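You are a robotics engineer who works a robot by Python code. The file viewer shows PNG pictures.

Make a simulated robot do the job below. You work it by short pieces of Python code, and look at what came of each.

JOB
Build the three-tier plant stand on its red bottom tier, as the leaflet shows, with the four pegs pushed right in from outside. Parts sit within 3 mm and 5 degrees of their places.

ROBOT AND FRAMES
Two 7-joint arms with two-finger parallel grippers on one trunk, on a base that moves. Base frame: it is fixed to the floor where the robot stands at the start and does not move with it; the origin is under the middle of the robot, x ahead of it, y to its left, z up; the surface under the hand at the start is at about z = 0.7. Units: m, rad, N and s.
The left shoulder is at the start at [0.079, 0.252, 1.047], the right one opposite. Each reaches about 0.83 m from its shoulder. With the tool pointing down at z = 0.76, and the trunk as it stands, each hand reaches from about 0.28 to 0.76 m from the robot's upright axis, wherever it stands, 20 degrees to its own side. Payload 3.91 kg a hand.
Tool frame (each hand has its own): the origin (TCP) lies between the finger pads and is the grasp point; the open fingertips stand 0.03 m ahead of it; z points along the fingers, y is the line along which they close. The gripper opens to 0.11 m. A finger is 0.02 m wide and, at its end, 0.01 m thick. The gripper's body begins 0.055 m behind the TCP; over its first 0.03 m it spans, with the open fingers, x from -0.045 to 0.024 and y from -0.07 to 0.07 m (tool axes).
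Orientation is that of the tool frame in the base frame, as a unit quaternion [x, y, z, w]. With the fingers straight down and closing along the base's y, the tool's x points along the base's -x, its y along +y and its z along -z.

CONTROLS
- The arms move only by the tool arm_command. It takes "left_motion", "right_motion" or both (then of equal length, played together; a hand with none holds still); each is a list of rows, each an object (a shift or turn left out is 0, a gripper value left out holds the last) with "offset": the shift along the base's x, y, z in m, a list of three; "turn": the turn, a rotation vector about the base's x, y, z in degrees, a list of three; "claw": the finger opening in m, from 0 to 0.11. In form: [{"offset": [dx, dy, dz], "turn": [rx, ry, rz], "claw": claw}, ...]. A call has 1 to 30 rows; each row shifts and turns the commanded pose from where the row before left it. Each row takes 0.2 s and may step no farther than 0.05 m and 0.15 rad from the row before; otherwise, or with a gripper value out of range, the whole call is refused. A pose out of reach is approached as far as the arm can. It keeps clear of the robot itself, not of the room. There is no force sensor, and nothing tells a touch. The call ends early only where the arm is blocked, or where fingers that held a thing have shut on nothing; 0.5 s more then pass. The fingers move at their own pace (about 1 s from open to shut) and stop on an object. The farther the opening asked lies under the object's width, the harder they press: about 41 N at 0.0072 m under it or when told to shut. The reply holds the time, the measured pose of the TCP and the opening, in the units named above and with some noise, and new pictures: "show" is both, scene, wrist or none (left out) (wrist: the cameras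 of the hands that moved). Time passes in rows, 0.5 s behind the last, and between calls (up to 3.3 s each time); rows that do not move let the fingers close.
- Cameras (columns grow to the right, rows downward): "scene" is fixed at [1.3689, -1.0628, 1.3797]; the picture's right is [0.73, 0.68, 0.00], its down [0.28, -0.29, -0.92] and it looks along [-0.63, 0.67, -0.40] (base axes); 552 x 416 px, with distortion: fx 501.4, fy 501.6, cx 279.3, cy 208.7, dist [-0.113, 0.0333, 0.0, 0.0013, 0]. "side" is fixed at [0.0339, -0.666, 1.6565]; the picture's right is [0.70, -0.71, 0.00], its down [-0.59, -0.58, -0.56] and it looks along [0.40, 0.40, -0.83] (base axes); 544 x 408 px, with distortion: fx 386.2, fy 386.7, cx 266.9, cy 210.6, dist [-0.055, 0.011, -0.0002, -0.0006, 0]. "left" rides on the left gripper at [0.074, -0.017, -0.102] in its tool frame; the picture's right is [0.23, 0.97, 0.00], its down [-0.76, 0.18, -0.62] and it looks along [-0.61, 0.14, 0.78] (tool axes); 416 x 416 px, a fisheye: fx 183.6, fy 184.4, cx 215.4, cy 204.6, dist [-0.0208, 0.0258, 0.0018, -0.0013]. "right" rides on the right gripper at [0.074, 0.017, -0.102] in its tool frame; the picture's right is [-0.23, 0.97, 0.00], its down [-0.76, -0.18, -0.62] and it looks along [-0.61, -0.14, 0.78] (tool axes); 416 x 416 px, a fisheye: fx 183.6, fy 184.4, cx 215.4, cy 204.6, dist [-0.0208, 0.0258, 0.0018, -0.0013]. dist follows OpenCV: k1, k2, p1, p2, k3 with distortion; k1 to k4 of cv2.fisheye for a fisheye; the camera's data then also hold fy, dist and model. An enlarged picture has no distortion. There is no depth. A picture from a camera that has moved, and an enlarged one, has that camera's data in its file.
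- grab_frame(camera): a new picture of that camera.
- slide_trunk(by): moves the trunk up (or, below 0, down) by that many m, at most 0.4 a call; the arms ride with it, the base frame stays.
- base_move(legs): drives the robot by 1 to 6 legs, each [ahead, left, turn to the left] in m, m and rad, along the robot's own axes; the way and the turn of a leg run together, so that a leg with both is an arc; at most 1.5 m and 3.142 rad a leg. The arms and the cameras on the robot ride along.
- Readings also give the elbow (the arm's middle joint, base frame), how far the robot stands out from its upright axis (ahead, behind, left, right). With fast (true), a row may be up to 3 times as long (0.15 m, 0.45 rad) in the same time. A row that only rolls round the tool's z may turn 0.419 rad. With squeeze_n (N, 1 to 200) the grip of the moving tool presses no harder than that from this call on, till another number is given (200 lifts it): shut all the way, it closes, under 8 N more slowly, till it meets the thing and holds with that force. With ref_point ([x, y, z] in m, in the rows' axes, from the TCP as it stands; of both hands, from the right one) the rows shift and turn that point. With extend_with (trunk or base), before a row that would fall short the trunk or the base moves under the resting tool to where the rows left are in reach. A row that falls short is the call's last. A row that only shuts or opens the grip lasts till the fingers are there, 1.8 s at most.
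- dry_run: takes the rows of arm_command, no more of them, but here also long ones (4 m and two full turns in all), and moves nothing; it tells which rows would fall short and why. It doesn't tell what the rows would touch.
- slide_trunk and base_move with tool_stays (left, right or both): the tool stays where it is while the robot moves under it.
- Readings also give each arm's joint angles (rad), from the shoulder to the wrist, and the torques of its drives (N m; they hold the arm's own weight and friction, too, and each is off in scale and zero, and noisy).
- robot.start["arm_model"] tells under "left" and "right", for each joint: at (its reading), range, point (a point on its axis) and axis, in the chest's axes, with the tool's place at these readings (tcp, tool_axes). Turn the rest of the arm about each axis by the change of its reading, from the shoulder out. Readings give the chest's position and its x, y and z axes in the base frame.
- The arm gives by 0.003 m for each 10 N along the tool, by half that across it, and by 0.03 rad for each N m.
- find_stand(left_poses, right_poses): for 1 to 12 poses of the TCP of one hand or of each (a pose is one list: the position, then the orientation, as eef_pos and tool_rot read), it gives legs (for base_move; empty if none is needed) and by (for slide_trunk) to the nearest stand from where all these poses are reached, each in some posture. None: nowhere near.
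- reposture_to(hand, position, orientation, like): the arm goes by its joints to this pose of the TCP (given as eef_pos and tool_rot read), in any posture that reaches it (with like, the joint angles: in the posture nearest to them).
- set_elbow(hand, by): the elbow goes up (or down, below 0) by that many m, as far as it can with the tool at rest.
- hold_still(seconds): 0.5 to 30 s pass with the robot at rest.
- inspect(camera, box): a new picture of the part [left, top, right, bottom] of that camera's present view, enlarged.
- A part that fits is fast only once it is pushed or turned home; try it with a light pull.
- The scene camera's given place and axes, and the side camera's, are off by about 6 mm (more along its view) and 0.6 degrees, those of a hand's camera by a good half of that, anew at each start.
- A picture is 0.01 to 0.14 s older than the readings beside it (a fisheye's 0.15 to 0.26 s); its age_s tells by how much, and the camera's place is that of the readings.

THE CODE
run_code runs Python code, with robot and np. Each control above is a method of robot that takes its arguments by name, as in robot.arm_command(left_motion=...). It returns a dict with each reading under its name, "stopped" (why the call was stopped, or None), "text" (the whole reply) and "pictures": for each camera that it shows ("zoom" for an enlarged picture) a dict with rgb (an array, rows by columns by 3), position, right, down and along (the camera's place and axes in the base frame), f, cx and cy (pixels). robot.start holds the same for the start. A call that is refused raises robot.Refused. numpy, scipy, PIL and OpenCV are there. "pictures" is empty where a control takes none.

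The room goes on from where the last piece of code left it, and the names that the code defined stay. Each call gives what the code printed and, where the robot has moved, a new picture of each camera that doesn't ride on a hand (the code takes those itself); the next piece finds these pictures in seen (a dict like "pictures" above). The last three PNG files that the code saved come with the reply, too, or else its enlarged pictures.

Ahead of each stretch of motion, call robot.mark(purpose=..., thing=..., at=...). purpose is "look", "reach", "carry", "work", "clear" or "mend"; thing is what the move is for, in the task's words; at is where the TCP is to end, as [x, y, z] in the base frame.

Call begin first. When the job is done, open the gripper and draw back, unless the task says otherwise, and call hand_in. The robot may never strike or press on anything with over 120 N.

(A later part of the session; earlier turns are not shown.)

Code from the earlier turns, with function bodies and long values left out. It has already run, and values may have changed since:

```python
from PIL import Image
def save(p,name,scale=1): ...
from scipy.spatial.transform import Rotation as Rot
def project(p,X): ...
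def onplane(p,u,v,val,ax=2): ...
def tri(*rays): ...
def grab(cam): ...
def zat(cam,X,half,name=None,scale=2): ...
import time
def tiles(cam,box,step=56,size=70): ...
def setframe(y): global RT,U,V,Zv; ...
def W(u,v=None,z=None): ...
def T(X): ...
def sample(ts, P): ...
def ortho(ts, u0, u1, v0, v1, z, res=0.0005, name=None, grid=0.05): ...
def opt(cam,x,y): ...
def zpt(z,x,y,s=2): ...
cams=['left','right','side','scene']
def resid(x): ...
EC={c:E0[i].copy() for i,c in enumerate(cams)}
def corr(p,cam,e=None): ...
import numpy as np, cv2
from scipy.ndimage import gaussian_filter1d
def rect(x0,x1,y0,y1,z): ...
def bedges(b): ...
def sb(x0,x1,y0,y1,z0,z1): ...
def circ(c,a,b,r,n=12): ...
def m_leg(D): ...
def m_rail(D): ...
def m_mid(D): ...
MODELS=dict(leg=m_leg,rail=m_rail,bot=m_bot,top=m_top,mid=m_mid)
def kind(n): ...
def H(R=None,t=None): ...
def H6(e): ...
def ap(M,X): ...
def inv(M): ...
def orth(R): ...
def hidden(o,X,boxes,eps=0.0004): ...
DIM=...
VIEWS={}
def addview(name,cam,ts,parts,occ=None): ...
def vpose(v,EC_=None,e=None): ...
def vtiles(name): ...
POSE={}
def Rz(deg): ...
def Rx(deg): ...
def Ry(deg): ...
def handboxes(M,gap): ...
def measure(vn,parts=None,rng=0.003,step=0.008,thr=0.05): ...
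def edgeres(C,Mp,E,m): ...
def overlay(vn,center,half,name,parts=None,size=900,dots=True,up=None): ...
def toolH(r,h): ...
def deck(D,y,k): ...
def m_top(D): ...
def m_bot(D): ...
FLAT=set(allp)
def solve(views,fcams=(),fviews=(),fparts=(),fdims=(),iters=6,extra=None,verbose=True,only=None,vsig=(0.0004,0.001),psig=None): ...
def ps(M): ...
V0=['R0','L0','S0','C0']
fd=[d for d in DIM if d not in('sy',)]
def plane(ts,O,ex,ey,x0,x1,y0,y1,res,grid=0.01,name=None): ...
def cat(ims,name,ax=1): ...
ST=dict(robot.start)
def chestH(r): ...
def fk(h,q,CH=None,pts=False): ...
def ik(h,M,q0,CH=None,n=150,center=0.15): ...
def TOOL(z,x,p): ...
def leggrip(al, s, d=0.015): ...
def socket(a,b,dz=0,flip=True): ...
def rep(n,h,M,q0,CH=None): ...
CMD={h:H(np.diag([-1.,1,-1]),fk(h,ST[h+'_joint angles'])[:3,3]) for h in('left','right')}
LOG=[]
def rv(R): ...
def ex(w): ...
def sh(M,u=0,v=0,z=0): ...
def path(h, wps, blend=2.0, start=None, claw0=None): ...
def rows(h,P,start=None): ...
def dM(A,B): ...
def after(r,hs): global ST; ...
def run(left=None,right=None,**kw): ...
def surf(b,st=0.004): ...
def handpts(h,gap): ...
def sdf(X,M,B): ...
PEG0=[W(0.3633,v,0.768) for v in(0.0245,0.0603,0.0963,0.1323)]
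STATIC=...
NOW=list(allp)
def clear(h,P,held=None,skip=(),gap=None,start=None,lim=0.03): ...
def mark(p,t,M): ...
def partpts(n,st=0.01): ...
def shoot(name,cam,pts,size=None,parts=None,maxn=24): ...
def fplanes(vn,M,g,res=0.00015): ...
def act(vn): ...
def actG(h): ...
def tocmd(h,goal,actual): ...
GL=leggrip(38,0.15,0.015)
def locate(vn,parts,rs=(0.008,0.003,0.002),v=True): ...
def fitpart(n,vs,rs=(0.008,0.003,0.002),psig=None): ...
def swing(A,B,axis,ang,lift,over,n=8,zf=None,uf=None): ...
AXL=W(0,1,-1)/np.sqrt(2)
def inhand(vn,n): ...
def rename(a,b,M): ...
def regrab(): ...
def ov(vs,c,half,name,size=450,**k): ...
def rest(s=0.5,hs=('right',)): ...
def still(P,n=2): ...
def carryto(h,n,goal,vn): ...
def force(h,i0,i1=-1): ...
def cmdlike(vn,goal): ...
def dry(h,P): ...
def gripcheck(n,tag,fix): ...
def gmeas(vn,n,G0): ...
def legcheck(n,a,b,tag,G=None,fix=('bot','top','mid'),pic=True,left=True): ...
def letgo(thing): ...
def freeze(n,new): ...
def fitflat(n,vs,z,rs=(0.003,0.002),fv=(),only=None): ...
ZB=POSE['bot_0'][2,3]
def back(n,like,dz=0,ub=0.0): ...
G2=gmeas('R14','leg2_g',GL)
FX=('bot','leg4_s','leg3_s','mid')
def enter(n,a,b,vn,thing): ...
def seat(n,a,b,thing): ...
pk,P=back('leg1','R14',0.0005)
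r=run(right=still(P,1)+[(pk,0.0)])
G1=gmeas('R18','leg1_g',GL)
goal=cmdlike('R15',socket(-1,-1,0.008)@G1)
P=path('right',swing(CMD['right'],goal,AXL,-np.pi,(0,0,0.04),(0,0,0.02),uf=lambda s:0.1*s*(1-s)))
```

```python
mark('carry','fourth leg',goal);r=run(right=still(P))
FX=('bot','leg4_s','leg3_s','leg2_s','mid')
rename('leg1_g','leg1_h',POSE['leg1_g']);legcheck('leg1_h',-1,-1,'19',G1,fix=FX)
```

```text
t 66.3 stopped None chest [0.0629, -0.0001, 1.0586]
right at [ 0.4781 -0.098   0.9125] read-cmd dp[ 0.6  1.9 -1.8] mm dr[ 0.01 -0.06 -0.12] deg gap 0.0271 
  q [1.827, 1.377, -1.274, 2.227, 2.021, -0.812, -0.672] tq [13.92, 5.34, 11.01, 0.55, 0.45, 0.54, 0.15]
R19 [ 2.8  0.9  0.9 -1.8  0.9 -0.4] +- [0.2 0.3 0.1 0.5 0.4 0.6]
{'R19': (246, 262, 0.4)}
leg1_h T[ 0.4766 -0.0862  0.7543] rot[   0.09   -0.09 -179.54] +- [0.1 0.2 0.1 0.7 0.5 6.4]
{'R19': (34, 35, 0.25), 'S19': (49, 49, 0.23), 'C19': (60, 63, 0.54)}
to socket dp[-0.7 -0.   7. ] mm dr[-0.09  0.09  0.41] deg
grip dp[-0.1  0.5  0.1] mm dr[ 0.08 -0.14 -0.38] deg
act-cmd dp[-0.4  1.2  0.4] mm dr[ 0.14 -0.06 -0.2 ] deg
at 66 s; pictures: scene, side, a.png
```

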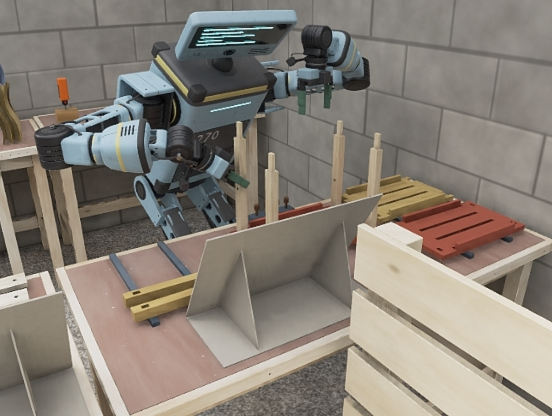

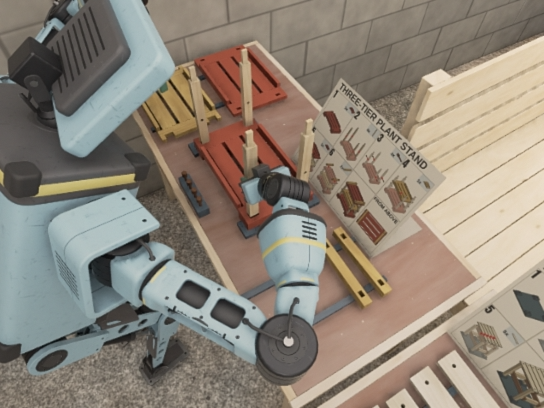

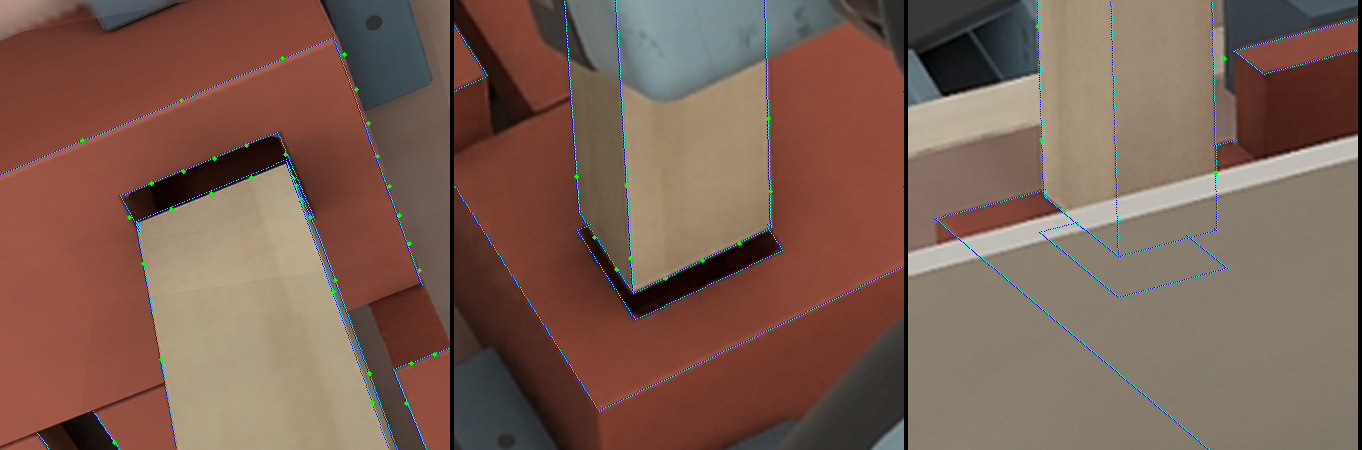

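```python
enter('leg1_h',-1,-1,'R19','fourth leg');print('force',force('right',-2))
rename('leg1_h','leg1_i',POSE['leg1_h']);legcheck('leg1_i',-1,-1,'20',G1,fix=FX,pic=False)
assert POSE['leg1_i'][2,3]-ZB<-0.002
r=seat('leg1_i',-1,-1,'fourth leg');assert not r['stopped']
letgo('fourth leg')
rename('leg1_i','leg1_s',socket(-1,-1,-0.0331));LEGS=['leg1_s','leg2_s','leg3_s','leg4_s'];AB=dict(zip(LEGS,[(-1,-1),(1,-1),(-1,1),(1,1)]))
shoot('S21','side',LEGS+['bot']);shoot('C21','scene',LEGS);fitflat('bot',['S21'],ZB);fitpart(LEGS,['S21','C21'])
for n in LEGS:print(n,'to socket',dM(POSE[n],socket(*AB[n])))
ov(['S21','C21'],POSE['bot'][:3,3]+[0,0,0.12],0.26,'a.png',size=650,dots=False,parts=LEGS)
```

```text
t 67.4 stopped None chest [0.063, -0.0001, 1.0585]
right at [ 0.4795 -0.0988  0.9038] read-cmd dp[1.3 1.2 0.5] mm dr[ 0.18 -0.   -0.19] deg gap 0.0271 
  q [1.805, 1.375, -1.283, 2.222, 2.012, -0.794, -0.693] tq [14.01, 4.49, 10.88, 0.35, 0.39, 0.45, 0.13]
force [ 0.1  0.5 -1. ]
R20 [ 2.7  0.1  1.2 -1.7  1.   0.4] +- [0.2 0.3 0.1 0.5 0.4 0.7]
{'R20': (235, 248, 0.34)}
leg1_i T[ 0.4773 -0.0867  0.744 ] rot[   0.08   -0.15 -179.66] +- [0.1 0.2 0.1 0.8 0.6 6.3]
{'R20': (26, 27, 0.26), 'S20': (44, 44, 0.16), 'C20': (59, 62, 0.56)}
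to socket dp[ 0.1 -0.5 -3.2] mm dr[-0.08  0.15  0.29] deg
grip dp[-0.   0.3  0.5] mm dr[ 0.1  -0.1  -0.28] deg
act-cmd dp[-0.1  0.5  1.6] mm dr[ 0.17  0.05 -0.21] deg
t 68.8 stopped None chest [0.0628, 0.0, 1.0585]
right at [ 0.478  -0.1     0.8734] read-cmd dp[-0.2 -0.5  2. ] mm dr[ 0.38 -0.09 -0.33] deg gap 0.0271 
  q [1.731, 1.37, -1.306, 2.206, 1.991, -0.735, -0.754] tq [12.84, 6.2, 9.73, 0.72, 0.09, -0.06, 0.22]
force [-0.7 -2.6 -2.3]
went down 0.03180000000000005 of 0.029953994777148885
t 70.3 stopped None chest [0.063, 0.0, 1.0585]
right at [ 0.4788 -0.1536  0.8869] read-cmd dp[0.7 1.  0.5] mm dr[-0.13  0.18 -0.08] deg gap 0.0465 
  q [1.705, 1.517, -1.253, 2.183, 2.18, -0.822, -0.951] tq [11.05, 8.28, 11.07, 0.45, 0.54, 0.3, 0.02]
bot T[0.5571 0.0789 0.7472] rot[0.   0.   0.06] +- [0.1 0.1 0.  0.5]
{'S21': (126, 128, 0.22)}
leg1_s T[ 0.4777 -0.0865  0.7142] rot[   0.02    0.02 -179.61] +- [0.3 0.3 0.1 1.1 1.1 6.8]
leg2_s T[ 0.637  -0.0866  0.7143] rot[  0.05  -0.01 180.  ] +- [0.3 0.3 0.1 1.1 1.3 6.9]
leg3_s T[0.4769 0.2436 0.7145] rot[  -0.07    0.   -179.88] +- [0.2 0.2 0.1 1.1 0.7 6.7]
leg4_s T[0.637  0.2438 0.7144] rot[  -0.04    0.04 -179.99] +- [0.2 0.2 0.1 1.1 0.9 7.1]
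{'S21': (250, 259, 0.24), 'C21': (235, 244, 0.52)}
leg1_s to socket dp[  0.4  -0.4 -33. ] mm dr[-0.02 -0.02  0.33] deg
leg2_s to socket dp[ -0.3  -0.6 -33. ] mm dr[-0.05  0.01 -0.07] deg
leg3_s to socket dp[  0.   -0.2 -32.7] mm dr[ 0.07 -0.    0.06] deg
leg4_s to socket dp[  0.1  -0.2 -32.8] mm dr[ 0.04 -0.04 -0.05] deg
at 70 s; pictures: scene, side, a.png
```

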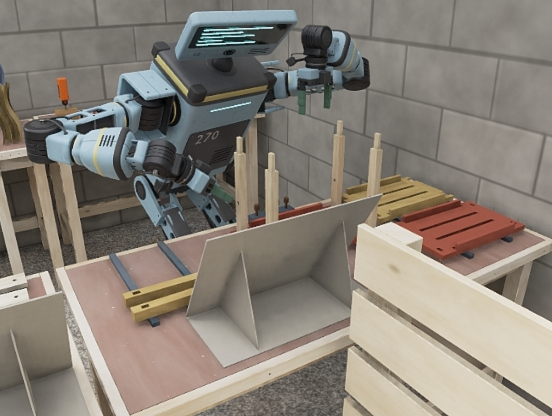

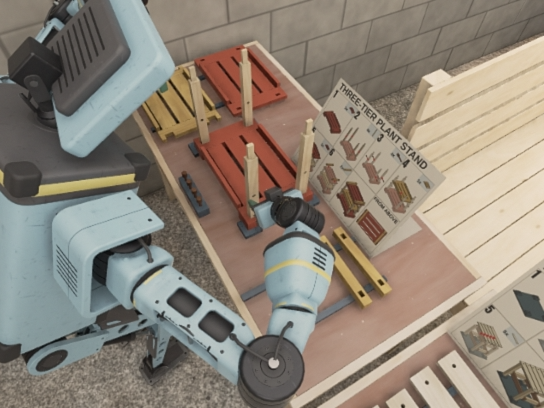

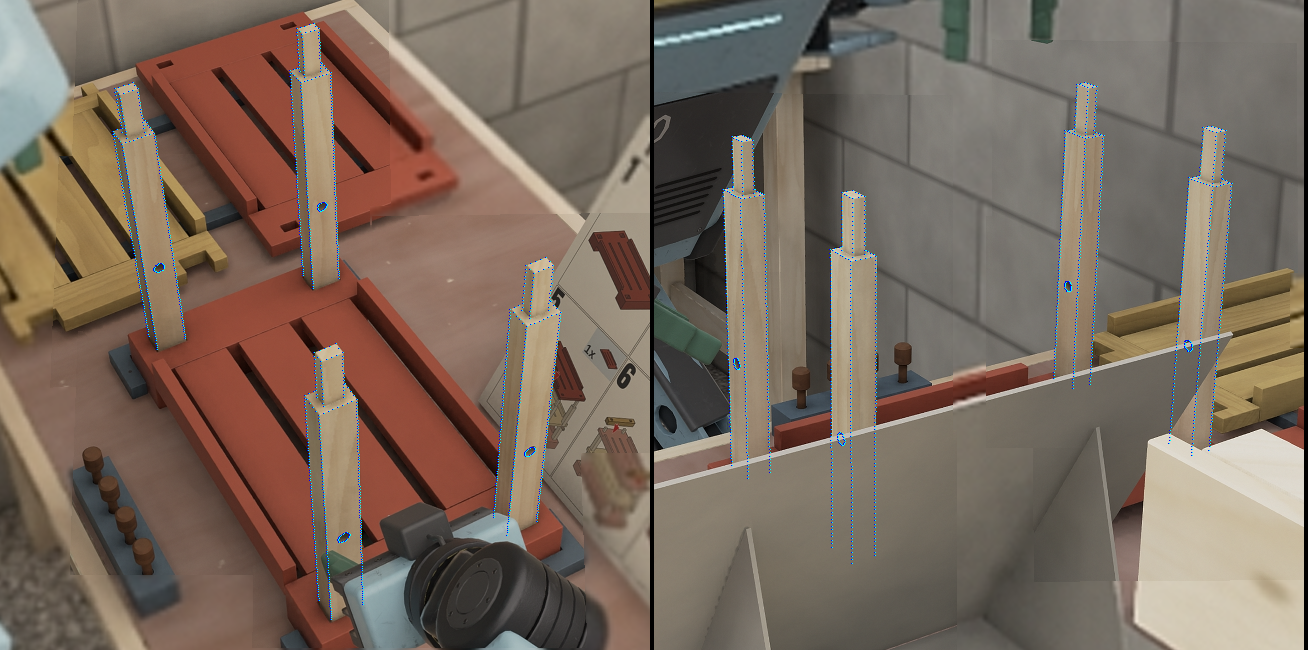

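```python
VIEWS['R1']['sig']=(0.004,0.01)
VA=['R0','L0','S0','C0','R1','S1']+[c+t for t in('2','3','4','9','10','14','15','19') for c in'RSC']+['S21','C21']
pp=sorted({n for v in VA for n,m in VIEWS[v]['M'].items() if len(m)})
FLAT|=set(LEGS)
for n in LEGS: POSE[n]=H(RT@Rz(Rot.from_matrix(RT.T@POSE[n][:3,:3]).as_euler('xyz',degrees=True)[2]),POSE[n][:3,3])
oldC={h:vpose(VIEWS[v]) for h,v in(('left','L0'),('right','R0'))};oldB=POSE['bot_0'].copy()
t=time.time()
solve(VA,cams,[v for v in VA if v[0] in'RL'],pp,[d for d in fd if d[0]=='l'],vsig=(0.001,0.0015),iters=3,extra=lambda ec,ve,po,di:[(po['bot'][2,3]-po['bot_0'][2,3])/1e-5]+[(po[n][2,3]-po['leg1_s'][2,3])/1e-5 for n in LEGS[1:]])
print(time.time()-t);print(dM(POSE['bot_0'],oldB))
ZB=POSE['bot'][2,3];dB=POSE['bot_0']@inv(oldB);PEG0=[ap(dB,p) for p in PEG0]
q=ST['right_joint angles']
for i in(0,1): q=rep('R pick','right',TOOL([0,0,-1],[0,1,0],T(PEG0[i])+[0,0,0.014]),q)
for u in(0.477,0.637):
    for v in(-0.17,-0.125): rep('R ins','right',TOOL([0,1,0],[0,0,1],[u,v,0.844]),q)
q=ST['left_joint angles']
for i in(3,2): q=rep('L pick','left',TOOL([0,0,-1],[0,-1,0],T(PEG0[i])+[0,0,0.014]),q)
for u in(0.477,0.637):
    for v in(0.33,0.283): rep('L ins','left',TOOL([0,-1,0],[0,0,1],[u,v,0.844]),q)
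```

```text
left [ 0.3  1.2  1.9  3.6 -1.  -1.3] +- [1.1 1.  1.2 1.5 1.5 1.5]
right [ 1.9 -3.8  2.3  0.4 -0.8 -2.8] +- [0.4 0.8 0.8 0.6 0.8 0.6]
side [ 0.7 -1.2  0.8  1.1 -1.5 -7. ] +- [0.7 0.4 1.  0.2 0.5 0.6]
scene [ 0.8 -3.1  8.2 -4.4  7.2  0.4] +- [1.2 0.7 0.8 0.2 0.7 0.3]
R0 [-1.4  0.1  0.2  1.   0.1 -0.9] +- [0.8 0.5 0.4 0.7 0.6 0.6]
L0 [ 0.1  0.2  0.2  0.5 -0.2 -0.2] +- [0.9 0.9 1.  1.4 1.4 1.4]
R1 [-0.7  0.3 -0.1  0.9  2.2  1.3] +- [0.6 0.5 0.5 0.9 1.1 0.8]
R2 [-0.8  0.5  0.1 -0.   0.3  0.6] +- [0.6 0.5 0.5 1.1 1.  0.9]
R3 [-0.2 -0.2 -0.3  1.1 -2.1  0.7] +- [0.5 0.4 0.4 0.6 0.6 0.6]
R4 [ 0.6 -0.5  0.1 -0.1 -0.2 -1.5] +- [0.5 0.4 0.4 0.6 0.6 0.6]
R9 [ 0.5  0.  -0.7 -0.4 -0.2  0.2] +- [0.6 0.5 0.4 1.  0.9 0.8]
R10 [-0.3 -0.1  0.1 -0.4  0.4 -1.5] +- [0.5 0.4 0.4 0.6 0.6 0.6]
R14 [ 1.  -0.6 -0.2  0.3 -0.3  0.9] +- [0.6 0.5 0.5 1.1 1.  0.9]
R15 [ 0.6 -0.2  1.2 -0.8  0.   1.5] +- [0.5 0.4 0.4 0.6 0.6 0.7]
R19 [ 0.3  0.2 -0.2 -0.7  1.8 -0.4] +- [0.5 0.4 0.4 0.7 0.6 0.7]
bot T[0.5578 0.0793 0.7455] rot[0.   0.   0.05] +- [0.4 0.7 0.8 0.8]
bot_0 T[0.5579 0.0798 0.7455] rot[ 0.    0.   -0.05] +- [0.4 0.7 0.8 0.8]
leg1 T[ 0.3676 -0.1946  0.7223] rot[90.    0.   -0.05] +- [0.4 0.7 0.8 0.8]
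leg1_h T[ 0.4772 -0.0857  0.7526] rot[   0.1    -0.13 -179.42] +- [0.4 0.7 0.8 0.7 0.6 6.3]
leg1_s T[ 0.4784 -0.0859  0.7127] rot[   0.      0.   -179.45] +- [0.4 0.7 0.8 6.8]
leg2 T[ 0.4256 -0.2006  0.7223] rot[90.    0.   -0.06] +- [0.4 0.7 0.8 0.9]
leg2_g T[ 0.4269 -0.2005  0.722 ] rot[89.94  0.13  0.13] +- [0.4 0.7 0.8 2.  6.1 1.6]
leg2_h T[ 0.6393 -0.0865  0.7545] rot[   0.25    0.25 -179.63] +- [0.4 0.8 0.8 0.7 0.7 6.4]
leg2_s T[ 0.6379 -0.0858  0.7127] rot[   0.      0.   -179.87] +- [0.4 0.7 0.8 5.6]
leg3 T[ 0.4836 -0.1947  0.7222] rot[90.    0.   -0.06] +- [0.4 0.7 0.8 0.9]
leg3_g T[ 0.4831 -0.1946  0.7221] rot[89.99  0.2  -0.13] +- [0.4 0.7 0.8 1.9 6.  1.5]
leg3_h T[0.4764 0.2461 0.7512] rot[  -0.41   -0.07 -179.62] +- [0.5 0.8 0.8 0.9 0.6 6.5]
leg3_s T[0.4778 0.244  0.7127] rot[   0.      0.   -179.88] +- [0.5 0.7 0.8 5.9]
leg4 T[ 0.5415 -0.2007  0.7222] rot[90.    0.   -0.04] +- [0.4 0.7 0.8 0.9]
leg4_g T[ 0.542  -0.2006  0.722 ] rot[90.02  1.16  0.02] +- [0.4 0.7 0.9 2.4 8.  1.6]
leg4_h T[0.6385 0.2445 0.7581] rot[ -0.2   -0.34 179.53] +- [0.5 0.8 0.8 0.8 0.6 6.8]
leg4_i T[0.6381 0.2452 0.742 ] rot[  0.08   0.11 179.95] +- [0.5 0.8 0.8 1.  0.7 7.1]
leg4_s T[0.6377 0.2443 0.7127] rot[   0.      0.   -179.88] +- [0.4 0.8 0.8 6.3]
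mid T[0.4682 0.5099 0.7274] rot[0.   0.   0.94] +- [0.6 0.7 0.8 0.8]
rail1 T[ 0.6024 -0.3502  0.7378] rot[ 0.    0.   88.98] +- [0.4 0.7 0.8 0.9]
rail2 T[ 0.6623 -0.3502  0.7378] rot[ 0.    0.   90.96] +- [0.4 0.7 0.8 1. ]
top T[0.7381 0.5097 0.7274] rot[ 0.    0.   -1.04] +- [0.6 0.8 0.8 0.8]
{'l_a': np.float64(13.92), 'l_b': np.float64(9.92), 'l_L': np.float64(268.82), 'l_ta': np.float64(7.73), 'l_tb': np.float64(4.43), 'l_tl': np.float64(42.01), 'l_h': np.float64(129.44), 'l_r': np.float64(4.63)}
{'R0': (818, 827, 0.3), 'L0': (621, 629, 0.27), 'S0': (690, 714, 0.26), 'C0': (705, 735, 0.36), 'R1': (281, 292, 0.36), 'S1': (777, 819, 0.29), 'R2': (188, 189, 0.4), 'S2': (32, 34, 0.33), 'C2': (50, 55, 0.46), 'R3': (451, 459, 0.33), 'S3': (51, 51, 0.21), 'C3': (53, 58, 0.62), 'R4': (432, 454, 0.37), 'S4': (46, 47, 0.21), 'C4': (55, 55, 0.59), 'R9': (178, 180, 0.24), 'S9': (35, 38, 0.19), 'C9': (63, 67, 0.42), 'R10': (412, 419, 0.3), 'S10': (53, 54, 0.25), 'C10': (59, 63, 0.62), 'R14': (111, 115, 0.31), 'S14': (31, 32, 0.25), 'C14': (70, 72, 0.44), 'R15': (336, 354, 0.36), 'S15': (47, 47, 0.3), 'C15': (51, 53, 0.51), 'R19': (283, 297, 0.37), 'S19': (49, 49, 0.19), 'C19': (60, 63, 0.43), 'S21': (379, 387, 0.27), 'C21': (233, 244, 0.42)}
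6.7270402908325195
dp[ 0.7  0.4 -1.7] mm dr[ 0.  0. -0.] deg
R pick err 0.1095 margin 0.00 [ 1.24  0.28 -0.95  2.23  0.88 -2.01  3.  ] elb [ 0.37 -0.23  0.8 ] wr [0.36 0.02 0.97]
R pick err 0.1096 margin 0.00 [ 1.26  0.16 -0.96  2.13  0.81 -2.01  3.  ] elb [ 0.36 -0.19  0.8 ] wr [0.36 0.06 0.98]
R ins err 0.0000 margin 0.59 [ 0.43  0.59  0.29  1.93  2.14 -1.35  1.88] elb [ 0.18 -0.41  0.77] wr [ 0.48 -0.36  0.84]
R ins err 0.0000 margin 0.53 [ 0.47  0.56  0.18  1.98  2.06 -1.25  1.92] elb [ 0.19 -0.4   0.77] wr [ 0.48 -0.31  0.84]
R ins err 0.0000 margin 0.49 [ 1.02  0.58  0.05  1.26  2.06 -1.52  1.77] elb [ 0.33 -0.36  0.81] wr [ 0.64 -0.36  0.84]
R ins err 0.0000 margin 0.56 [ 1.03  0.51  0.01  1.32  2.01 -1.44  1.8 ] elb [ 0.33 -0.34  0.8 ] wr [ 0.64 -0.31  0.84]
L pick err 0.0000 margin 0.46 [ 2.09  0.35 -1.76  2.05 -1.72  1.41 -0.11] elb [0.3  0.43 1.02] wr [0.36 0.13 0.97]
L pick err 0.0000 margin 0.52 [ 2.1   0.23 -1.76  2.   -1.7   1.41 -0.06] elb [0.32 0.4  1.02] wr [0.36 0.1  0.97]
L ins err 0.0000 margin 0.52 [ 1.52  0.73 -1.09  1.16 -0.42  1.49 -1.72] elb [0.17 0.52 0.9 ] wr [0.48 0.52 0.84]
L ins err 0.0000 margin 0.64 [ 1.46  0.7  -1.03  1.28 -0.48  1.37 -1.67] elb [0.17 0.51 0.89] wr [0.48 0.47 0.84]
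L ins err 0.0621 margin 0.23 [ 1.78  0.26 -1.04  0.33 -0.56  1.78 -1.77] elb [0.32 0.37 0.97] wr [0.58 0.5  0.87]
L ins err 0.0467 margin 0.29 [ 1.78  0.2  -1.06  0.33 -0.55  1.72 -1.78] elb [0.32 0.35 0.96] wr [0.59 0.46 0.86]
at 70 s; pictures: none, as the robot has not moved
```

```python
ZT=0.700;STATIC['table']=(H(RT),[sb(.32,.93,-.53,.72,.6,ZT)]);STATIC['holder']=(H(RT),[sb(.346,.383,.003,.154,.7,.7303)])
for i in range(4):STATIC.pop('p%d'%i)
DIM.update(p_R=.008,p_H=.016,p_c=.0012,p_r=.004,p_L=.046,p_t=.0008)
def m_peg(D,o=None):
    R,Hh,c,r,L,t=[D['p_'+k] for k in'RHcrLt']
    B=[sb(-R*.75,R*.75,-R*.75,R*.75,-Hh,0),sb(-r*.75,r*.75,-r*.75,r*.75,0,L)]
    if o is None: return B,[((0,0,-Hh),(0,0,L))]+bedges(B[0])
    E=[];o=np.array(o);rho=np.hypot(o[0],o[1]);a0=np.arctan2(o[1],o[0])
    for rr,z0,z1 in((R,-Hh+c,-c),(r,0.001,L-t)):
        for s in(-1,1):
            a=a0+s*np.arccos(min(1,rr/max(rho,1e-6)));E.append(((rr*np.cos(a),rr*np.sin(a),z0),(rr*np.cos(a),rr*np.sin(a),z1)))
    for cs,sg in(([(R,-Hh+c),(R-c,-Hh)],-1),([(R,-c),(R-c,0)],1),([(r,L-t),(r-t,L)],1)):
        for th in np.radians([-65,-45,-22,0,22,45,65]):
            best=None
            for rr,z in cs:
                X=np.array([0,0,z])
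                for it in range(2):
                    w=X-o;w/=np.linalg.norm(w);e1=np.array([0,0,sg])-w*w[2]*sg;e1/=np.linalg.norm(e1);n=e1*np.cos(th)+np.cross(w,e1)*np.sin(th)
                    m=np.array([n[0],n[1],0]);X=np.array([0,0,z])+rr*m/np.linalg.norm(m)
                if best is None or (X-best[0])@n>0:best=(X,np.cross(n,w))
            E.append((tuple(best[0]-best[1]*0.0006),tuple(best[0]+best[1]*0.0006)))
    return B,E
MODELS['peg']=m_peg
def EDG(n,D,Mp,C): return np.array(m_peg(D,ap(inv(Mp),C[:3,3]))[1] if kind(n)=='peg' else MODELS[kind(n)](D)[1])
import inspect as _i
def peghid(o,X,parts):
    hid=np.zeros(len(X),bool)
    for n in parts:
        if kind(n)!='peg':continue
        Mi=inv(POSE[n]);oo=ap(Mi,o);Y=ap(Mi,X);d=oo-Y;d/=np.linalg.norm(d,axis=1)[:,None]
        t0=np.maximum(0,-(Y*d).sum(1)-0.06);Q=Y[:,None]+(t0[:,None]+np.linspace(0,0.12,200))[...,None]*d[:,None];rr=np.hypot(Q[...,0],Q[...,1]);z=Q[...,2]
        hid|=(((rr<DIM['p_R']-0.0003)&(z>-DIM['p_H']+0.001)&(z<-0.001))|((rr<DIM['p_r']-0.0003)&(z>-0.001)&(z<DIM['p_L']-0.001))).any(1)
    return hid
def measure(vn,parts=None,rng=0.003,step=0.008,thr=0.05):
    v=VIEWS[vn];ts=vtiles(vn);C=vpose(v);o=C[:3,3]
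    boxes=[(POSE[n],MODELS[kind(n)](DIM)[0]) for n in v['parts'] if kind(n)!='peg']+[STATIC['leaflet'],STATIC['holder']]
    for n in (parts or v['parts']):
        if n not in v['parts']: continue
        pg=kind(n)=='peg'
        E=EDG(n,DIM,POSE[n],C);A=ap(POSE[n],E[:,0]);B=ap(POSE[n],E[:,1]);S=[]
        for i in range(len(E)):
            L=np.linalg.norm(B[i]-A[i]);k=1 if L<0.004 else int(np.clip(round(L/(0.003 if pg else step)),2,16))
            for j in range(k):
                t=(j+.5)/k
                if k>1: t=0.1+0.8*t if L<0.05 and not pg else t
                S.append((i,A[i]+(B[i]-A[i])*t,(B[i]-A[i])/L,min(L/k*0.35,0.003)))
        X=np.array([s[1] for s in S]);hid=hidden(o,X,boxes+([(M,b[2:]) for M,b in v['occ']] if pg else v['occ']))|peghid(o,X,v['parts']);out=[]
        for (i,x,d,hl),h in zip(S,hid):
            if h:continue
            w=x-o;dist=np.linalg.norm(w);w/=dist;nn=np.cross(d,w)
            if np.linalg.norm(nn)<0.25 or w@C[:3,2]<0.2:continue
            nn/=np.linalg.norm(nn);r=rng*max(dist,0.2)/0.5
            best=None
            cor=np.array([x+a*hl*d+b*(r+dist*0.004)*nn for a in(-1,1) for b in(-1,1)])
            for p in ts:
                if 'dist' in p or(best is not None and p['f']<=best['f']):continue
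                uv=project(p,cor);Hh,Ww=p['rgb'].shape[:2]
                if uv.min()>1 and uv[:,0].max()<Ww-2 and uv[:,1].max()<Hh-2:best=p
            if best is None:continue
            uv=project(best,[x,x+nn*1e-3]);px=1e-3/np.linalg.norm(uv[1]-uv[0])
            m=int(r/(px/3))+9;tt=np.arange(-m,m+1)*px/3
            P=x+np.linspace(-hl,hl,7)[:,None,None]*d+tt[None,:,None]*nn
            uv=project(best,P.reshape(-1,3)).reshape(7,-1,2).astype(np.float32)
            im=cv2.remap(best['rgb'],uv[...,0],uv[...,1],cv2.INTER_LINEAR).astype(float).mean(0)
            if ((im[:,1]>im[:,0]*1.12+2)&(im[:,1]>im[:,2])).any():continue
            if ((im[:,2]>im[:,0]*1.1)&(im[:,2]>150)).any():continue
            g=np.linalg.norm(gaussian_filter1d(im,2.2,axis=0,order=1,mode='nearest'),axis=1)*3/(im.mean()+25)
            pk=[j for j in range(8,len(g)-8) if g[j]>=g[j-1] and g[j]>g[j+1] and g[j]>thr]
            if not pk:continue
            j=max(pk,key=lambda j:g[j]*np.exp(-0.5*(tt[j]/(r*0.8))**2))
            t=tt[j]+px/3*0.5*(g[j-1]-g[j+1])/(g[j-1]-2*g[j]+g[j+1])
            q=(x+t*nn-o)@C[:3,:3];out.append((i,*(q/np.linalg.norm(q)),np.hypot(0.00012 if pg else 0.00025,px*0.3)/dist,dist))
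        v['M'][n]=np.array(out).reshape(-1,6)
def solve(views,fcams=(),fviews=(),fparts=(),fdims=(),iters=6,extra=None,verbose=True,only=None,vsig=(0.0004,0.001),psig=None):
    blocks=[('c',c,6) for c in fcams]+[('v',v,6) for v in fviews]+[('p',p,4 if p in FLAT else 6) for p in fparts]+[('d',d,1) for d in fdims]
    def unpack(x):
        ec=dict(EC);ve={v:VIEWS[v]['e'] for v in VIEWS};po=dict(POSE);di=dict(DIM);i=0;pr=[]
        for k,n,s in blocks:
            y=x[i:i+s];i+=s
            if k=='c':
                ec[n]=EC[n]+y;sc=0.55 if n in('left','right') else 1;pr+=list(ec[n]/(sc*np.array([.004,.004,.006,.007,.007,.007])))
            elif k=='v': ve[n]=VIEWS[n]['e']+y;pr+=list(ve[n]/np.repeat(VIEWS[n].get('sig',vsig),3))
            elif k=='p':
                rv=[0,0,y[3]] if s==4 else y[3:];po[n]=H(cv2.Rodrigues(np.array(rv,float))[0]@POSE[n][:3,:3],POSE[n][:3,3]+y[:3]);pr+=list(y/(np.repeat((0.02,0.03) if psig is None else psig,3)[:s]))
                if kind(n)=='peg':pr.append(np.dot(rv,POSE[n][:3,2])/1e-4)
            else: di[n]=DIM[n]+y[0];pr.append(y[0]/0.002)
        return ec,ve,po,di,pr
    E0_={}
    def f(x,det=False):
        ec,ve,po,di,pr=unpack(x);Es={} if fdims else E0_;r=[];D_={}
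        for vn in views:
            v=VIEWS[vn];C=vpose(v,ec,ve[vn])
            for n,m in v['M'].items():
                if not len(m) or (only and n not in only):continue
                k=kind(n)
                if k not in Es or k=='peg':Es[k]=EDG(n,di,po[n],C)
                r.append(edgeres(C,po[n],Es[k],m));D_[vn,n]=r[-1]
        if det:return D_
        if extra: pr=pr+list(extra(ec,ve,po,di))
        return np.concatenate(r),np.array(pr)
    n=sum(b[2] for b in blocks);x=np.zeros(n)
    for it in range(iters):
        r,pr=f(x);r0=np.r_[r,pr]
        if it<2:
            J=np.zeros((len(r0),n))
            for i in range(n):
                y=x.copy();y[i]+=1e-6;J[:,i]=(np.r_[f(y)]-r0)/1e-6
        dx=np.zeros(n)
        for jt in range(4):
            rr=r0+J@dx;c=max(1.2,6*0.5**it)
            w=np.r_[1/(1+(rr[:len(r)]/c)**2)**(1 if it<2 else 1.5)*0.4,np.ones(len(pr))]
            A=(J*w[:,None]).T@J;dx=-np.linalg.solve(A,(J*w[:,None]).T@r0)
        x+=dx
    sd=np.sqrt(np.diag(np.linalg.inv(A)));D_=f(x,True)
    ec,ve,po,di,pr=unpack(x);EC.update(ec);POSE.update(po);DIM.update(di)
    for v in fviews:VIEWS[v]['e']=ve[v]
    if verbose:
        i=0
        for k,nm,s in blocks:
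            y=np.round(sd[i:i+s]*1000,1);i+=s
            if k=='c':print(nm,np.round(EC[nm]*1000,1),'+-',y)
            elif k=='v':print(nm,np.round(VIEWS[nm]['e']*1000,1),'+-',y)
            elif k=='p':print(nm,ps(POSE[nm]) if kind(nm)!='peg' else 'T%s axis%s'%(T(POSE[nm][:3,3]),T(POSE[nm][:3,2])),'+-',y)
        if fdims:print({d:round(float(DIM[d])*1000,2) for d in fdims})
        print({vn:(sum(int((abs(r)<2).sum()) for (a,b),r in D_.items() if a==vn),sum(len(r) for (a,b),r in D_.items() if a==vn),round(float(np.median(abs(np.concatenate([r for (a,b),r in D_.items() if a==vn])))),2)) for vn in views if any(a==vn for a,b in D_)})
def overlay(vn,center,half,name,parts=None,size=900,dots=True,up=None):
    v=VIEWS[vn];C=vpose(v);o=C[:3,3];a=np.array(center)-o;dist=np.linalg.norm(a);a/=dist
    dn=C[:3,1] if up is None else -np.array(up);r=np.cross(dn,a);r/=np.linalg.norm(r);dn=np.cross(a,r)
    p=dict(position=o,right=r,down=dn,along=a,f=size/2/(half/dist),cx=size/2-.5,cy=size/2-.5)
    g=(np.arange(size)-p['cx'])/p['f'];P=o+a+g[None,:,None]*r+g[:,None,None]*dn
    im=sample(vtiles(vn),P).copy();p['rgb']=im.copy()
    boxes=[(POSE[n],MODELS[kind(n)](DIM)[0]) for n in v['parts'] if kind(n)!='peg']
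    for n in (v['parts'] if parts is None else parts):
        E=EDG(n,DIM,POSE[n],C)
        X=np.concatenate([np.linspace(e[0],e[1],max(2,int(np.linalg.norm(e[1]-e[0])/(half/60)))) for e in E]);X=ap(POSE[n],X)
        X=X[~hidden(o,X,boxes)&((X-o)@a>0.01)]
        if len(X):
            for u_,v_ in project(p,X):
                if 0<=u_<size-1 and 0<=v_<size-1: im[int(round(v_)),int(round(u_))]=(0,255,255)
        if dots and n in v['M'] and len(v['M'][n]):
            for u_,v_ in project(p,ap(C,v['M'][n][:,1:4])):
                if 0<=u_<size and 0<=v_<size: cv2.circle(im,(int(round(u_)),int(round(v_))),2,(0,255,0),-1)
    if name: Image.fromarray(im).save(name)
    return p
PEGS=['peg%d'%i for i in range(4)]
for n,p in zip(PEGS,PEG0):
    POSE[n]=H(RT@Rx(180),p-[0,0,0.016]);NOW.append(n)
    for v in V0:VIEWS[v]['parts'].append(n)
for rg in(0.002,0.001):
    for v in V0:measure(v,PEGS,rng=rg if v[0] in'RL' else rg/2.5)
    solve(V0,fparts=PEGS,fdims=['p_R','p_H','p_r'],only=PEGS,iters=3,verbose=rg<0.002)
ov(['L0','S0','C0'],PEG0[1]+[0,0.018,-0.015],0.06,'a.png',parts=PEGS)
GP=0.0295  # head's underside along the tool's z
def pegpick(n): return TOOL([0,0,-1],[-1,0,0],T(POSE[n][:3,3])+[0,0,GP])
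def mix(A,B,s,p=None,ang=None):
    w=rv(B[:3,:3]@A[:3,:3].T);return H(ex(w*s)@A[:3,:3],A[:3,3]*(1-s)+B[:3,3]*s if p is None else W(p))
pk=pegpick('peg0');pre=sh(pk,0,0,0.03);c=CMD['right']
P=path('right',[(mix(c,pre,0.35,[0.39,-0.135,0.87]),0.04,0.04),(mix(c,pre,0.6,[0.36,-0.07,0.85]),0.04,0.033),(mix(c,pre,0.92,[0.362,0.015,0.83]),0.04,0.026),(pre,0.015)])
dry('right',P);clear('right',P,lim=0.05)
```

```text
peg0 T[0.3628 0.0261 0.7491] axis[-0.0001  0.0065 -1.    ] +- [0.  0.1 0.1 6.  4.2 0.1]
peg1 T[0.3628 0.0621 0.7489] axis[-0.0024  0.0089 -1.    ] +- [0.  0.1 0.1 6.  3.9 0.1]
peg2 T[0.3628 0.0982 0.749 ] axis[-0.0025  0.0066 -1.    ] +- [0.  0.1 0.1 5.9 4.  0.1]
peg3 T[0.3629 0.1342 0.749 ] axis[-0.0019  0.0059 -1.    ] +- [0.  0.1 0.1 6.  4.  0.1]
{'p_R': 7.97, 'p_H': 17.36, 'p_r': 4.01}
{'R0': (98, 111, 0.42), 'L0': (79, 91, 0.4), 'S0': (116, 128, 0.36), 'C0': (138, 144, 0.41)}
15 rows: right hand would fall short: row 5, 6, 7, 8, 9, 10, 11 (row 5: joint 4 at its end (1 is at the shoulder); short by 0.022 m and 0.14 rad; another posture of the arm reaches the last pose; with extend_with the robot looks for a place from which the rows are in reach)
clear: {'fore-leg1_s': (-11, 14), 'fing-peg0': (14, 14), 'fing-peg1': (14, 14), 'fing-leg1_s': (27, 2), 'fing-peg2': (45, 14), 'fing-holder': (48, 14)} ik 0.0 0.0942
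at 70 s; pictures: scene, side, a.png
```

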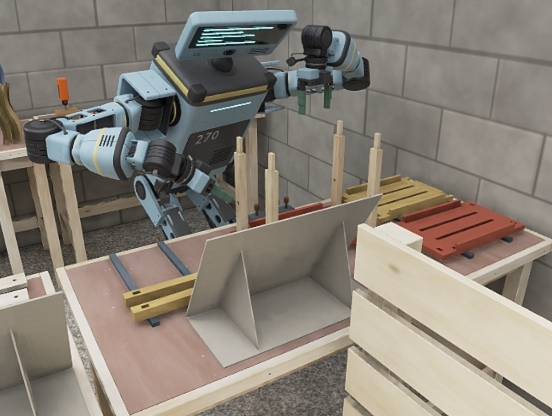

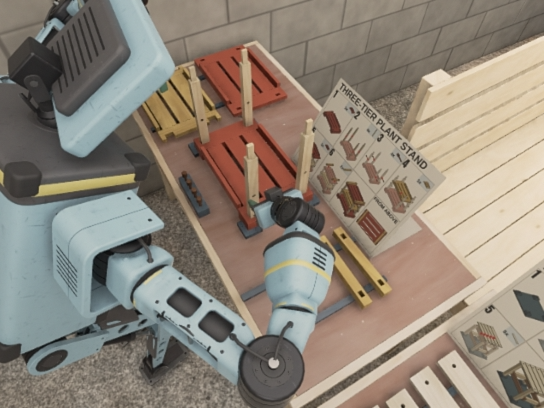

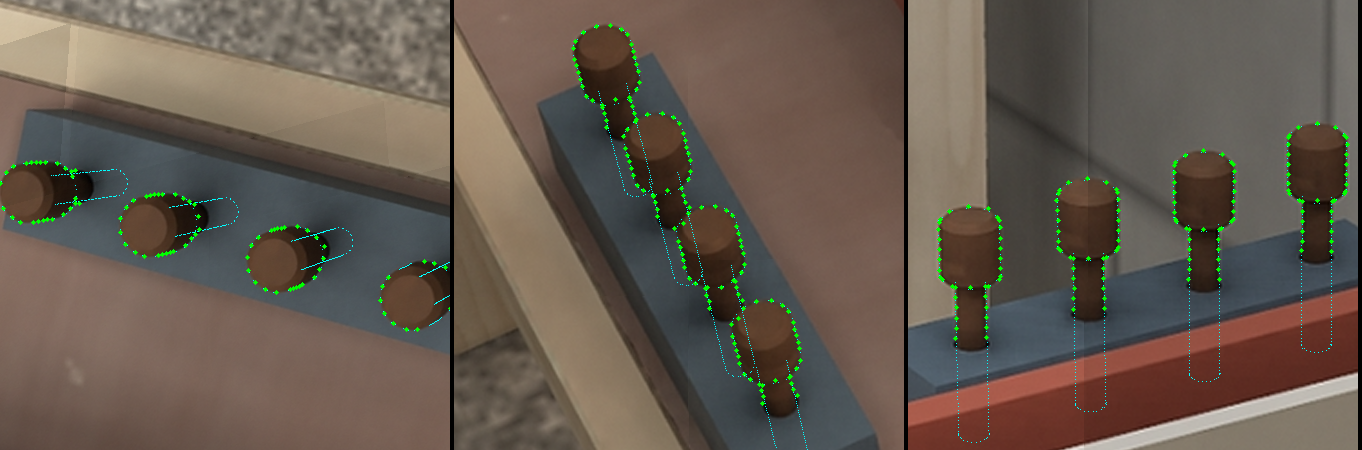

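```python
def m_peg(D,o=None):
    R,Hh,c,r,L,t=[D['p_'+k] for k in'RHcrLt']
    B=[sb(-R*.8,R*.8,-R*.8,R*.8,-Hh,0),sb(-r*.8,r*.8,-r*.8,r*.8,0,L)]
    if o is None: return B,[((0,0,-Hh),(0,0,L))]+bedges(B[0])
    E=[];o=np.array(o);rho=np.hypot(o[0],o[1]);a0=np.arctan2(o[1],o[0])
    for rr,z0,z1 in((R,-Hh+c,-0.0005),(r,0.001,L-t)):
        for s in(-1,1):
            a=a0+s*np.arccos(min(1,rr/max(rho,1e-6)));E.append(((rr*np.cos(a),rr*np.sin(a),z0),(rr*np.cos(a),rr*np.sin(a),z1)))
    for cs,sg in(([(R,-Hh+c),(R-c,-Hh)],-1),([(R,0)],1),([(r,L-t),(r-D['p_t2'],L)],1)):
        for th in np.radians([-65,-45,-22,0,22,45,65]):
            best=None
            for rr,z in cs:
                X=np.array([0,0,z])
                for it in range(2):
                    w=X-o;w/=np.linalg.norm(w);e1=np.array([0,0,sg])-w*w[2]*sg;e1/=np.linalg.norm(e1);n=e1*np.cos(th)+np.cross(w,e1)*np.sin(th)
                    m=np.array([n[0],n[1],0]);X=np.array([0,0,z])+rr*m/np.linalg.norm(m)
                if best is None or (X-best[0])@n>0:best=(X,np.cross(n,w))
            E.append((tuple(best[0]-best[1]*0.0006),tuple(best[0]+best[1]*0.0006)))
    return B,E
MODELS['peg']=m_peg;DIM.update(p_H=.016,p_t2=0.0008)
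for n in PEGS:POSE[n]=sh(POSE[n],0,0,0.0012)
for v in V0:measure(v,PEGS,rng=0.0015 if v[0] in'RL' else 0.0006)
solve(V0,fparts=PEGS,fdims=['p_R','p_H','p_r','p_c'],only=PEGS,iters=3)
BETA=40
def pegtool(p,a,d,beta=None,back=0.0015):
    # p: head's underside (table axes), a: peg axis, d: unit vector across it toward the wrist
    b=np.radians(beta or BETA);a=np.array(a,float);d=np.array(d,float)
    z=a*np.cos(b)-d*np.sin(b);x=a*np.sin(b)+d*np.cos(b)
    return TOOL(z,x,np.array(p)-back*a-0.01*x-0.028*z)
def hole(n):
    s=AB[n][1];c=ap(POSE[n],[0,0,DIM['l_h']]);return T(c)+[0,s*0.01,0]
def sd_(a): return np.sin(np.radians(a))
def cd_(a): return np.cos(np.radians(a))
for h,s,pg,lg in(('right',-1,['peg0','peg1'],['leg2_s','leg1_s']),('left',1,['peg3','peg2'],['leg4_s','leg3_s'])):
    for az in((90,80) if s<0 else (0,30,55)):
        q=ST[h+'_joint angles']
        for n in pg:q=rep('%s %s az%d'%(h,n,az),h,pegtool(T(POSE[n][:3,3]),[0,0,-1],[-cd_(az),s*sd_(az),0]),q)
    for n in lg:
        for psi in(30,60,80):
            q0=q.copy();q0[6]=1.0 if s<0 else -1.6
            rep('   %s psi%d'%(n,psi),h,pegtool(hole(n)+[0,s*0.03,0],[0,-s,0],[-sd_(psi),0,cd_(psi)]),q0)
```

```text
peg0 T[0.3628 0.0261 0.7502] axis[ 0.0048  0.0095 -0.9999] +- [0.  0.1 0.1 6.4 3.8 0.1]
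peg1 T[0.3628 0.0622 0.7501] axis[-0.004   0.0119 -0.9999] +- [0.  0.1 0.1 6.6 4.4 0.1]
peg2 T[0.3629 0.0981 0.7501] axis[ 0.0019  0.0033 -1.    ] +- [0.  0.1 0.1 6.3 4.1 0.1]
peg3 T[0.3629 0.1342 0.7501] axis[-0.0037  0.0104 -0.9999] +- [0.  0.1 0.1 6.5 4.2 0.1]
{'p_R': 7.97, 'p_H': 16.95, 'p_r': 4.12, 'p_c': 2.0}
{'R0': (98, 118, 0.38), 'L0': (79, 95, 0.46), 'S0': (118, 135, 0.46), 'C0': (140, 148, 0.64)}
right peg0 az90 err 0.0000 margin 0.07 [ 1.33  0.89 -1.19  2.44  0.96 -1.05  0.11] elb [ 0.37 -0.41  0.89] wr [ 0.36 -0.11  0.93]
right peg1 az90 err 0.0000 margin 0.13 [ 1.4   0.77 -1.25  2.38  0.92 -1.09  0.18] elb [ 0.39 -0.37  0.88] wr [ 0.36 -0.07  0.92]
right peg0 az80 err 0.0000 margin 0.02 [ 1.32  0.88 -1.22  2.5   0.76 -1.11  0.37] elb [ 0.36 -0.41  0.88] wr [ 0.34 -0.1   0.93]
right peg1 az80 err 0.0000 margin 0.08 [ 1.39  0.75 -1.29  2.44  0.73 -1.16  0.44] elb [ 0.39 -0.37  0.87] wr [ 0.34 -0.07  0.92]
   leg2_s psi30 err 0.0000 margin 0.71 [ 1.01  0.99 -0.32  1.8   1.61 -1.    1.88] elb [ 0.32 -0.46  0.89] wr [ 0.57 -0.3   0.96]
   leg2_s psi60 err 0.0000 margin 0.58 [ 0.74  1.   -0.21  1.94  1.5  -0.56  1.5 ] elb [ 0.27 -0.47  0.87] wr [ 0.52 -0.3   0.91]
   leg2_s psi80 err 0.0000 margin 0.59 [ 1.26  1.31 -1.12  1.93  1.23  0.2   1.7 ] elb [ 0.3  -0.51  0.97] wr [ 0.51 -0.3   0.87]
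   leg1_s psi30 err 0.0000 margin 0.13 [ 0.86  1.66 -0.68  2.38  1.66 -0.27  2.12] elb [ 0.25 -0.54  1.06] wr [ 0.41 -0.3   0.96]
   leg1_s psi60 err 0.0000 margin 0.06 [ 0.14  0.63  0.34  2.46  1.25 -0.84  1.55] elb [ 0.11 -0.44  0.8 ] wr [ 0.36 -0.3   0.91]
   leg1_s psi80 err 0.0000 margin 0.10 [-0.09  0.95  0.19  2.41  1.26 -0.14  1.28] elb [ 0.12 -0.51  0.88] wr [ 0.35 -0.3   0.87]
left peg3 az0 err 0.0000 margin 0.09 [ 2.14  0.28 -2.07  2.42 -2.6   1.56 -1.09] elb [0.31 0.41 1.03] wr [0.23 0.13 0.93]
left peg2 az0 err 0.0000 margin 0.16 [ 2.19  0.12 -2.08  2.36 -2.52  1.55 -0.98] elb [0.33 0.36 1.05] wr [0.23 0.1  0.93]
left peg3 az30 err 0.0000 margin 0.06 [ 1.73  0.67 -1.67  2.45 -2.67  1.24 -2.04] elb [0.21 0.51 0.93] wr [0.25 0.2  0.93]
left peg2 az30 err 0.0000 margin 0.10 [ 1.81  0.52 -1.76  2.41 -2.68  1.29 -1.9 ] elb [0.25 0.47 0.94] wr [0.25 0.16 0.93]
left peg3 az55 err 0.0000 margin 0.16 [ 1.96  0.76 -1.83  2.35 -2.34  0.78 -2.54] elb [0.2  0.53 0.99] wr [0.29 0.24 0.93]
left peg2 az55 err 0.0000 margin 0.18 [ 1.92  0.64 -1.8   2.34 -2.39  0.86 -2.44] elb [0.23 0.51 0.98] wr [0.29 0.21 0.93]
   leg4_s psi30 err 0.0000 margin 0.81 [ 1.8   0.47 -1.08  0.92 -1.11  1.2  -1.88] elb [0.26 0.46 0.95] wr [0.57 0.46 0.96]
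   leg4_s psi60 err 0.0000 margin 0.75 [ 1.45  0.47 -0.64  1.18 -1.32  1.   -2.25] elb [0.22 0.46 0.87] wr [0.52 0.46 0.91]
   leg4_s psi80 err 0.0000 margin 0.34 [ 1.27  0.32 -0.31  1.19 -1.4   1.04 -2.66] elb [0.21 0.41 0.82] wr [0.51 0.46 0.87]
   leg3_s psi30 err 0.0000 margin 0.75 [ 1.52  0.95 -1.    1.76 -1.16  0.99 -1.59] elb [0.12 0.56 0.94] wr [0.41 0.46 0.96]
   leg3_s psi60 err 0.0000 margin 0.63 [ 1.    0.82 -0.45  1.88 -1.36  0.88 -2.02] elb [0.07 0.52 0.84] wr [0.36 0.46 0.91]
   leg3_s psi80 err 0.0000 margin 0.44 [ 2.1   1.08 -2.08  1.87 -2.42 -0.49 -0.88] elb [0.11 0.58 1.02] wr [0.35 0.46 0.87]
at 70 s; pictures: none, as the robot has not moved
```

```python
pk=pegtool(T(POSE['peg0'][:3,3]),[0,0,-1],[0,-1,0])
mark('reach','first peg',pk)
r=robot.slide_trunk(by=0.06,tool_stays='both');print(r['text']);after(r,['left','right'])
for h in('left','right'):
    print(h,T(fk(h,ST[h+'_joint angles'],None,True)[1][1]),dM(LOG[-1]['G'][h],LOG[-2]['G'][h]))
```

```text
time_s: 72.0
left_eef_pos: [0.4117, 0.1353, 1.0585]
left_tool_rot: [0.0, 1.0, 0.0, 0.0]
left_finger_gap: 0.1097
left_joint angles: [2.171, 0.602, -1.19, 2.032, -1.306, 1.918, -1.651]
left_joint torques: [16.73, -0.78, 6.82, -2.46, 0.03, 0.0, 0.35]
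left_elbow: [0.3597, 0.4204, 1.138]
right_eef_pos: [0.4216, -0.2734, 0.8869]
right_tool_rot: [-0.547, 0.714, 0.267, 0.345]
right_finger_gap: 0.0465
right_joint angles: [1.679, 1.463, -1.454, 2.114, 2.173, -0.721, -1.079]
right_joint torques: [13.07, 7.29, 10.92, 1.36, 0.4, 0.17, 0.16]
right_elbow: [0.1306, -0.5796, 1.0817]
trunk travel left (down, up): [-0.369, 0.146]
robot x, y, heading: [0.0027, 0.0013, 0.003]
stands out: [0.469, 0.302, 0.49, 0.647]
chest position: [0.054, -0.0, 1.1109]
chest axes: [[0.8692, 0.0, -0.4944], [0.0, 1.0, 0.0], [0.4944, 0.0, 0.8692]]
t 72.0 stopped None chest [0.054, -0.0, 1.1109]
left at [0.3622 0.2379 1.0585] read-cmd dp[ 2.   1.2 -1.5] mm dr[0. 0. 0.] deg gap 0.1097 
  q [2.171, 0.602, -1.19, 2.032, -1.306, 1.918, -1.651] tq [16.73, -0.78, 6.82, -2.46, 0.03, 0.0, 0.35]
right at [ 0.4783 -0.1541  0.8869] read-cmd dp[0.1 0.4 0.5] mm dr[-0.1   0.22 -0.16] deg gap 0.0465 
  q [1.679, 1.463, -1.454, 2.114, 2.173, -0.721, -1.079] tq [13.07, 7.29, 10.92, 1.36, 0.4, 0.17, 0.16]
left [0.0033 0.2619 1.101 ] dp[ 0.8 -0.2 -0.9] mm dr[ 0.03 -0.03 -0.05] deg
right [ 0.1346 -0.2247  1.101 ] dp[ 0.1 -0.3 -0.5] mm dr[-0.02  0.02 -0.04] deg
at 72 s; pictures: scene, side
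```

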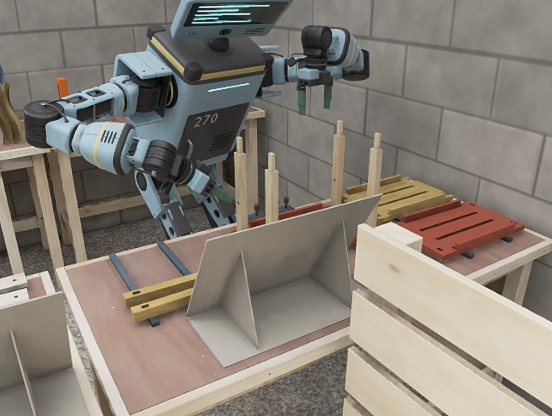

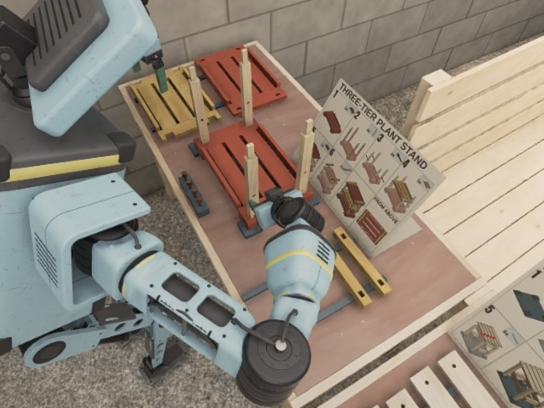

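```python
pre=sh(pk,0,-0.012,0.022);c=CMD['right']
P=path('right',[(mix(c,pre,0.0,[0.385,-0.14,0.825]),0.04,0.032),(mix(c,pre,0.5,[0.366,-0.04,0.803]),0.035,0.032),(pre,0.02)])
dry('right',P);clear('right',P,lim=0.05)
clear('right',path('right',[(pk,0.01)],start=pre,claw0=0.032),start=pre,lim=0.05)
```

```text
10 rows: every row is in reach
clear: {'fing-peg0': (12, 9), 'fing-leg1_s': (22, 2), 'body-leg1_s': (23, 5), 'fing-peg1': (32, 9), 'fing-holder': (42, 9)} ik 0.11 0.0
clear: {'fing-peg0': (10, 1), 'fing-peg1': (16, 4), 'fing-holder': (20, 4), 'body-leg1_s': (32, 1), 'body-bot': (45, 4), 'fing-peg2': (50, 4)} ik 0.14 0.0
at 72 s; pictures: scene, side
```

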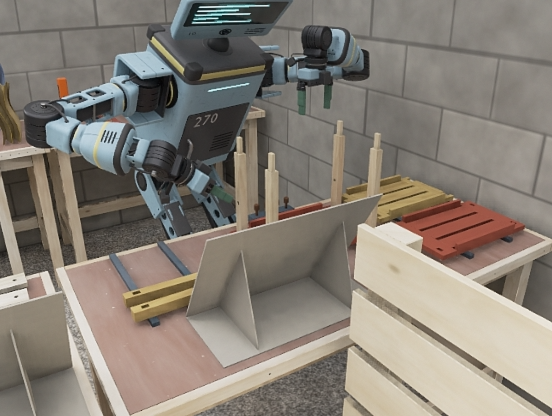

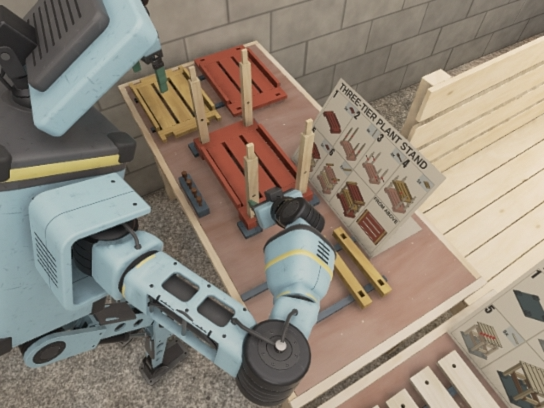

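```python
mark('reach','first peg',pk);r=run(right=still(P))
shoot('R22','right',['peg0','peg1','bot','leg3_s','mid'],size=80,maxn=16)
locate('R22',['bot','leg3_s','leg4_s','mid'],rs=(0.012,0.006,0.003));locate('R22',['bot','leg3_s','leg4_s','mid','peg0'],rs=(0.003,0.002))
print('act-cmd',dM(act('R22'),CMD['right']))
shoot('C22','scene',['peg0'],size=60);shoot('S22','side',['peg0'],size=60)
ov(['R22','S22','C22'],POSE['peg0'][:3,3]+[0,0,0.02],0.05,'a.png');save(grab('right'),'b.png',1.5)
cat(fplanes('R22',act('R22'),ST['right_finger_gap']/2)+fplanes('C22',act('R22'),ST['right_finger_gap']/2)[1:],'c.png')
```

```text
t 74.4 stopped None chest [0.0539, -0.0, 1.1109]
right at [0.3635 0.005  0.8019] read-cmd dp[0.6 1.2 0.3] mm dr[-0.14  0.03  0.24] deg gap 0.033 
  q [1.48, 0.956, -1.508, 2.372, 0.92, -0.827, 0.15] tq [14.35, 3.65, 8.84, 2.72, -0.02, 0.56, 0.14]
R22 [ 1.3  1.5 -1.2  1.1  0.2 -1.1] +- [0.5 0.2 0.4 0.4 0.8 0.7]
{'R22': (191, 202, 0.42)}
R22 [ 0.7  1.1 -1.3  0.6  1.3 -2. ] +- [0.1 0.1 0.3 0.2 0.4 0.4]
{'R22': (234, 236, 0.42)}
act-cmd dp[1.2 1.  0.1] mm dr[ 0.01 -0.04  0.1 ] deg
at 74 s; pictures: scene, side, a.png, b.png, c.png
```

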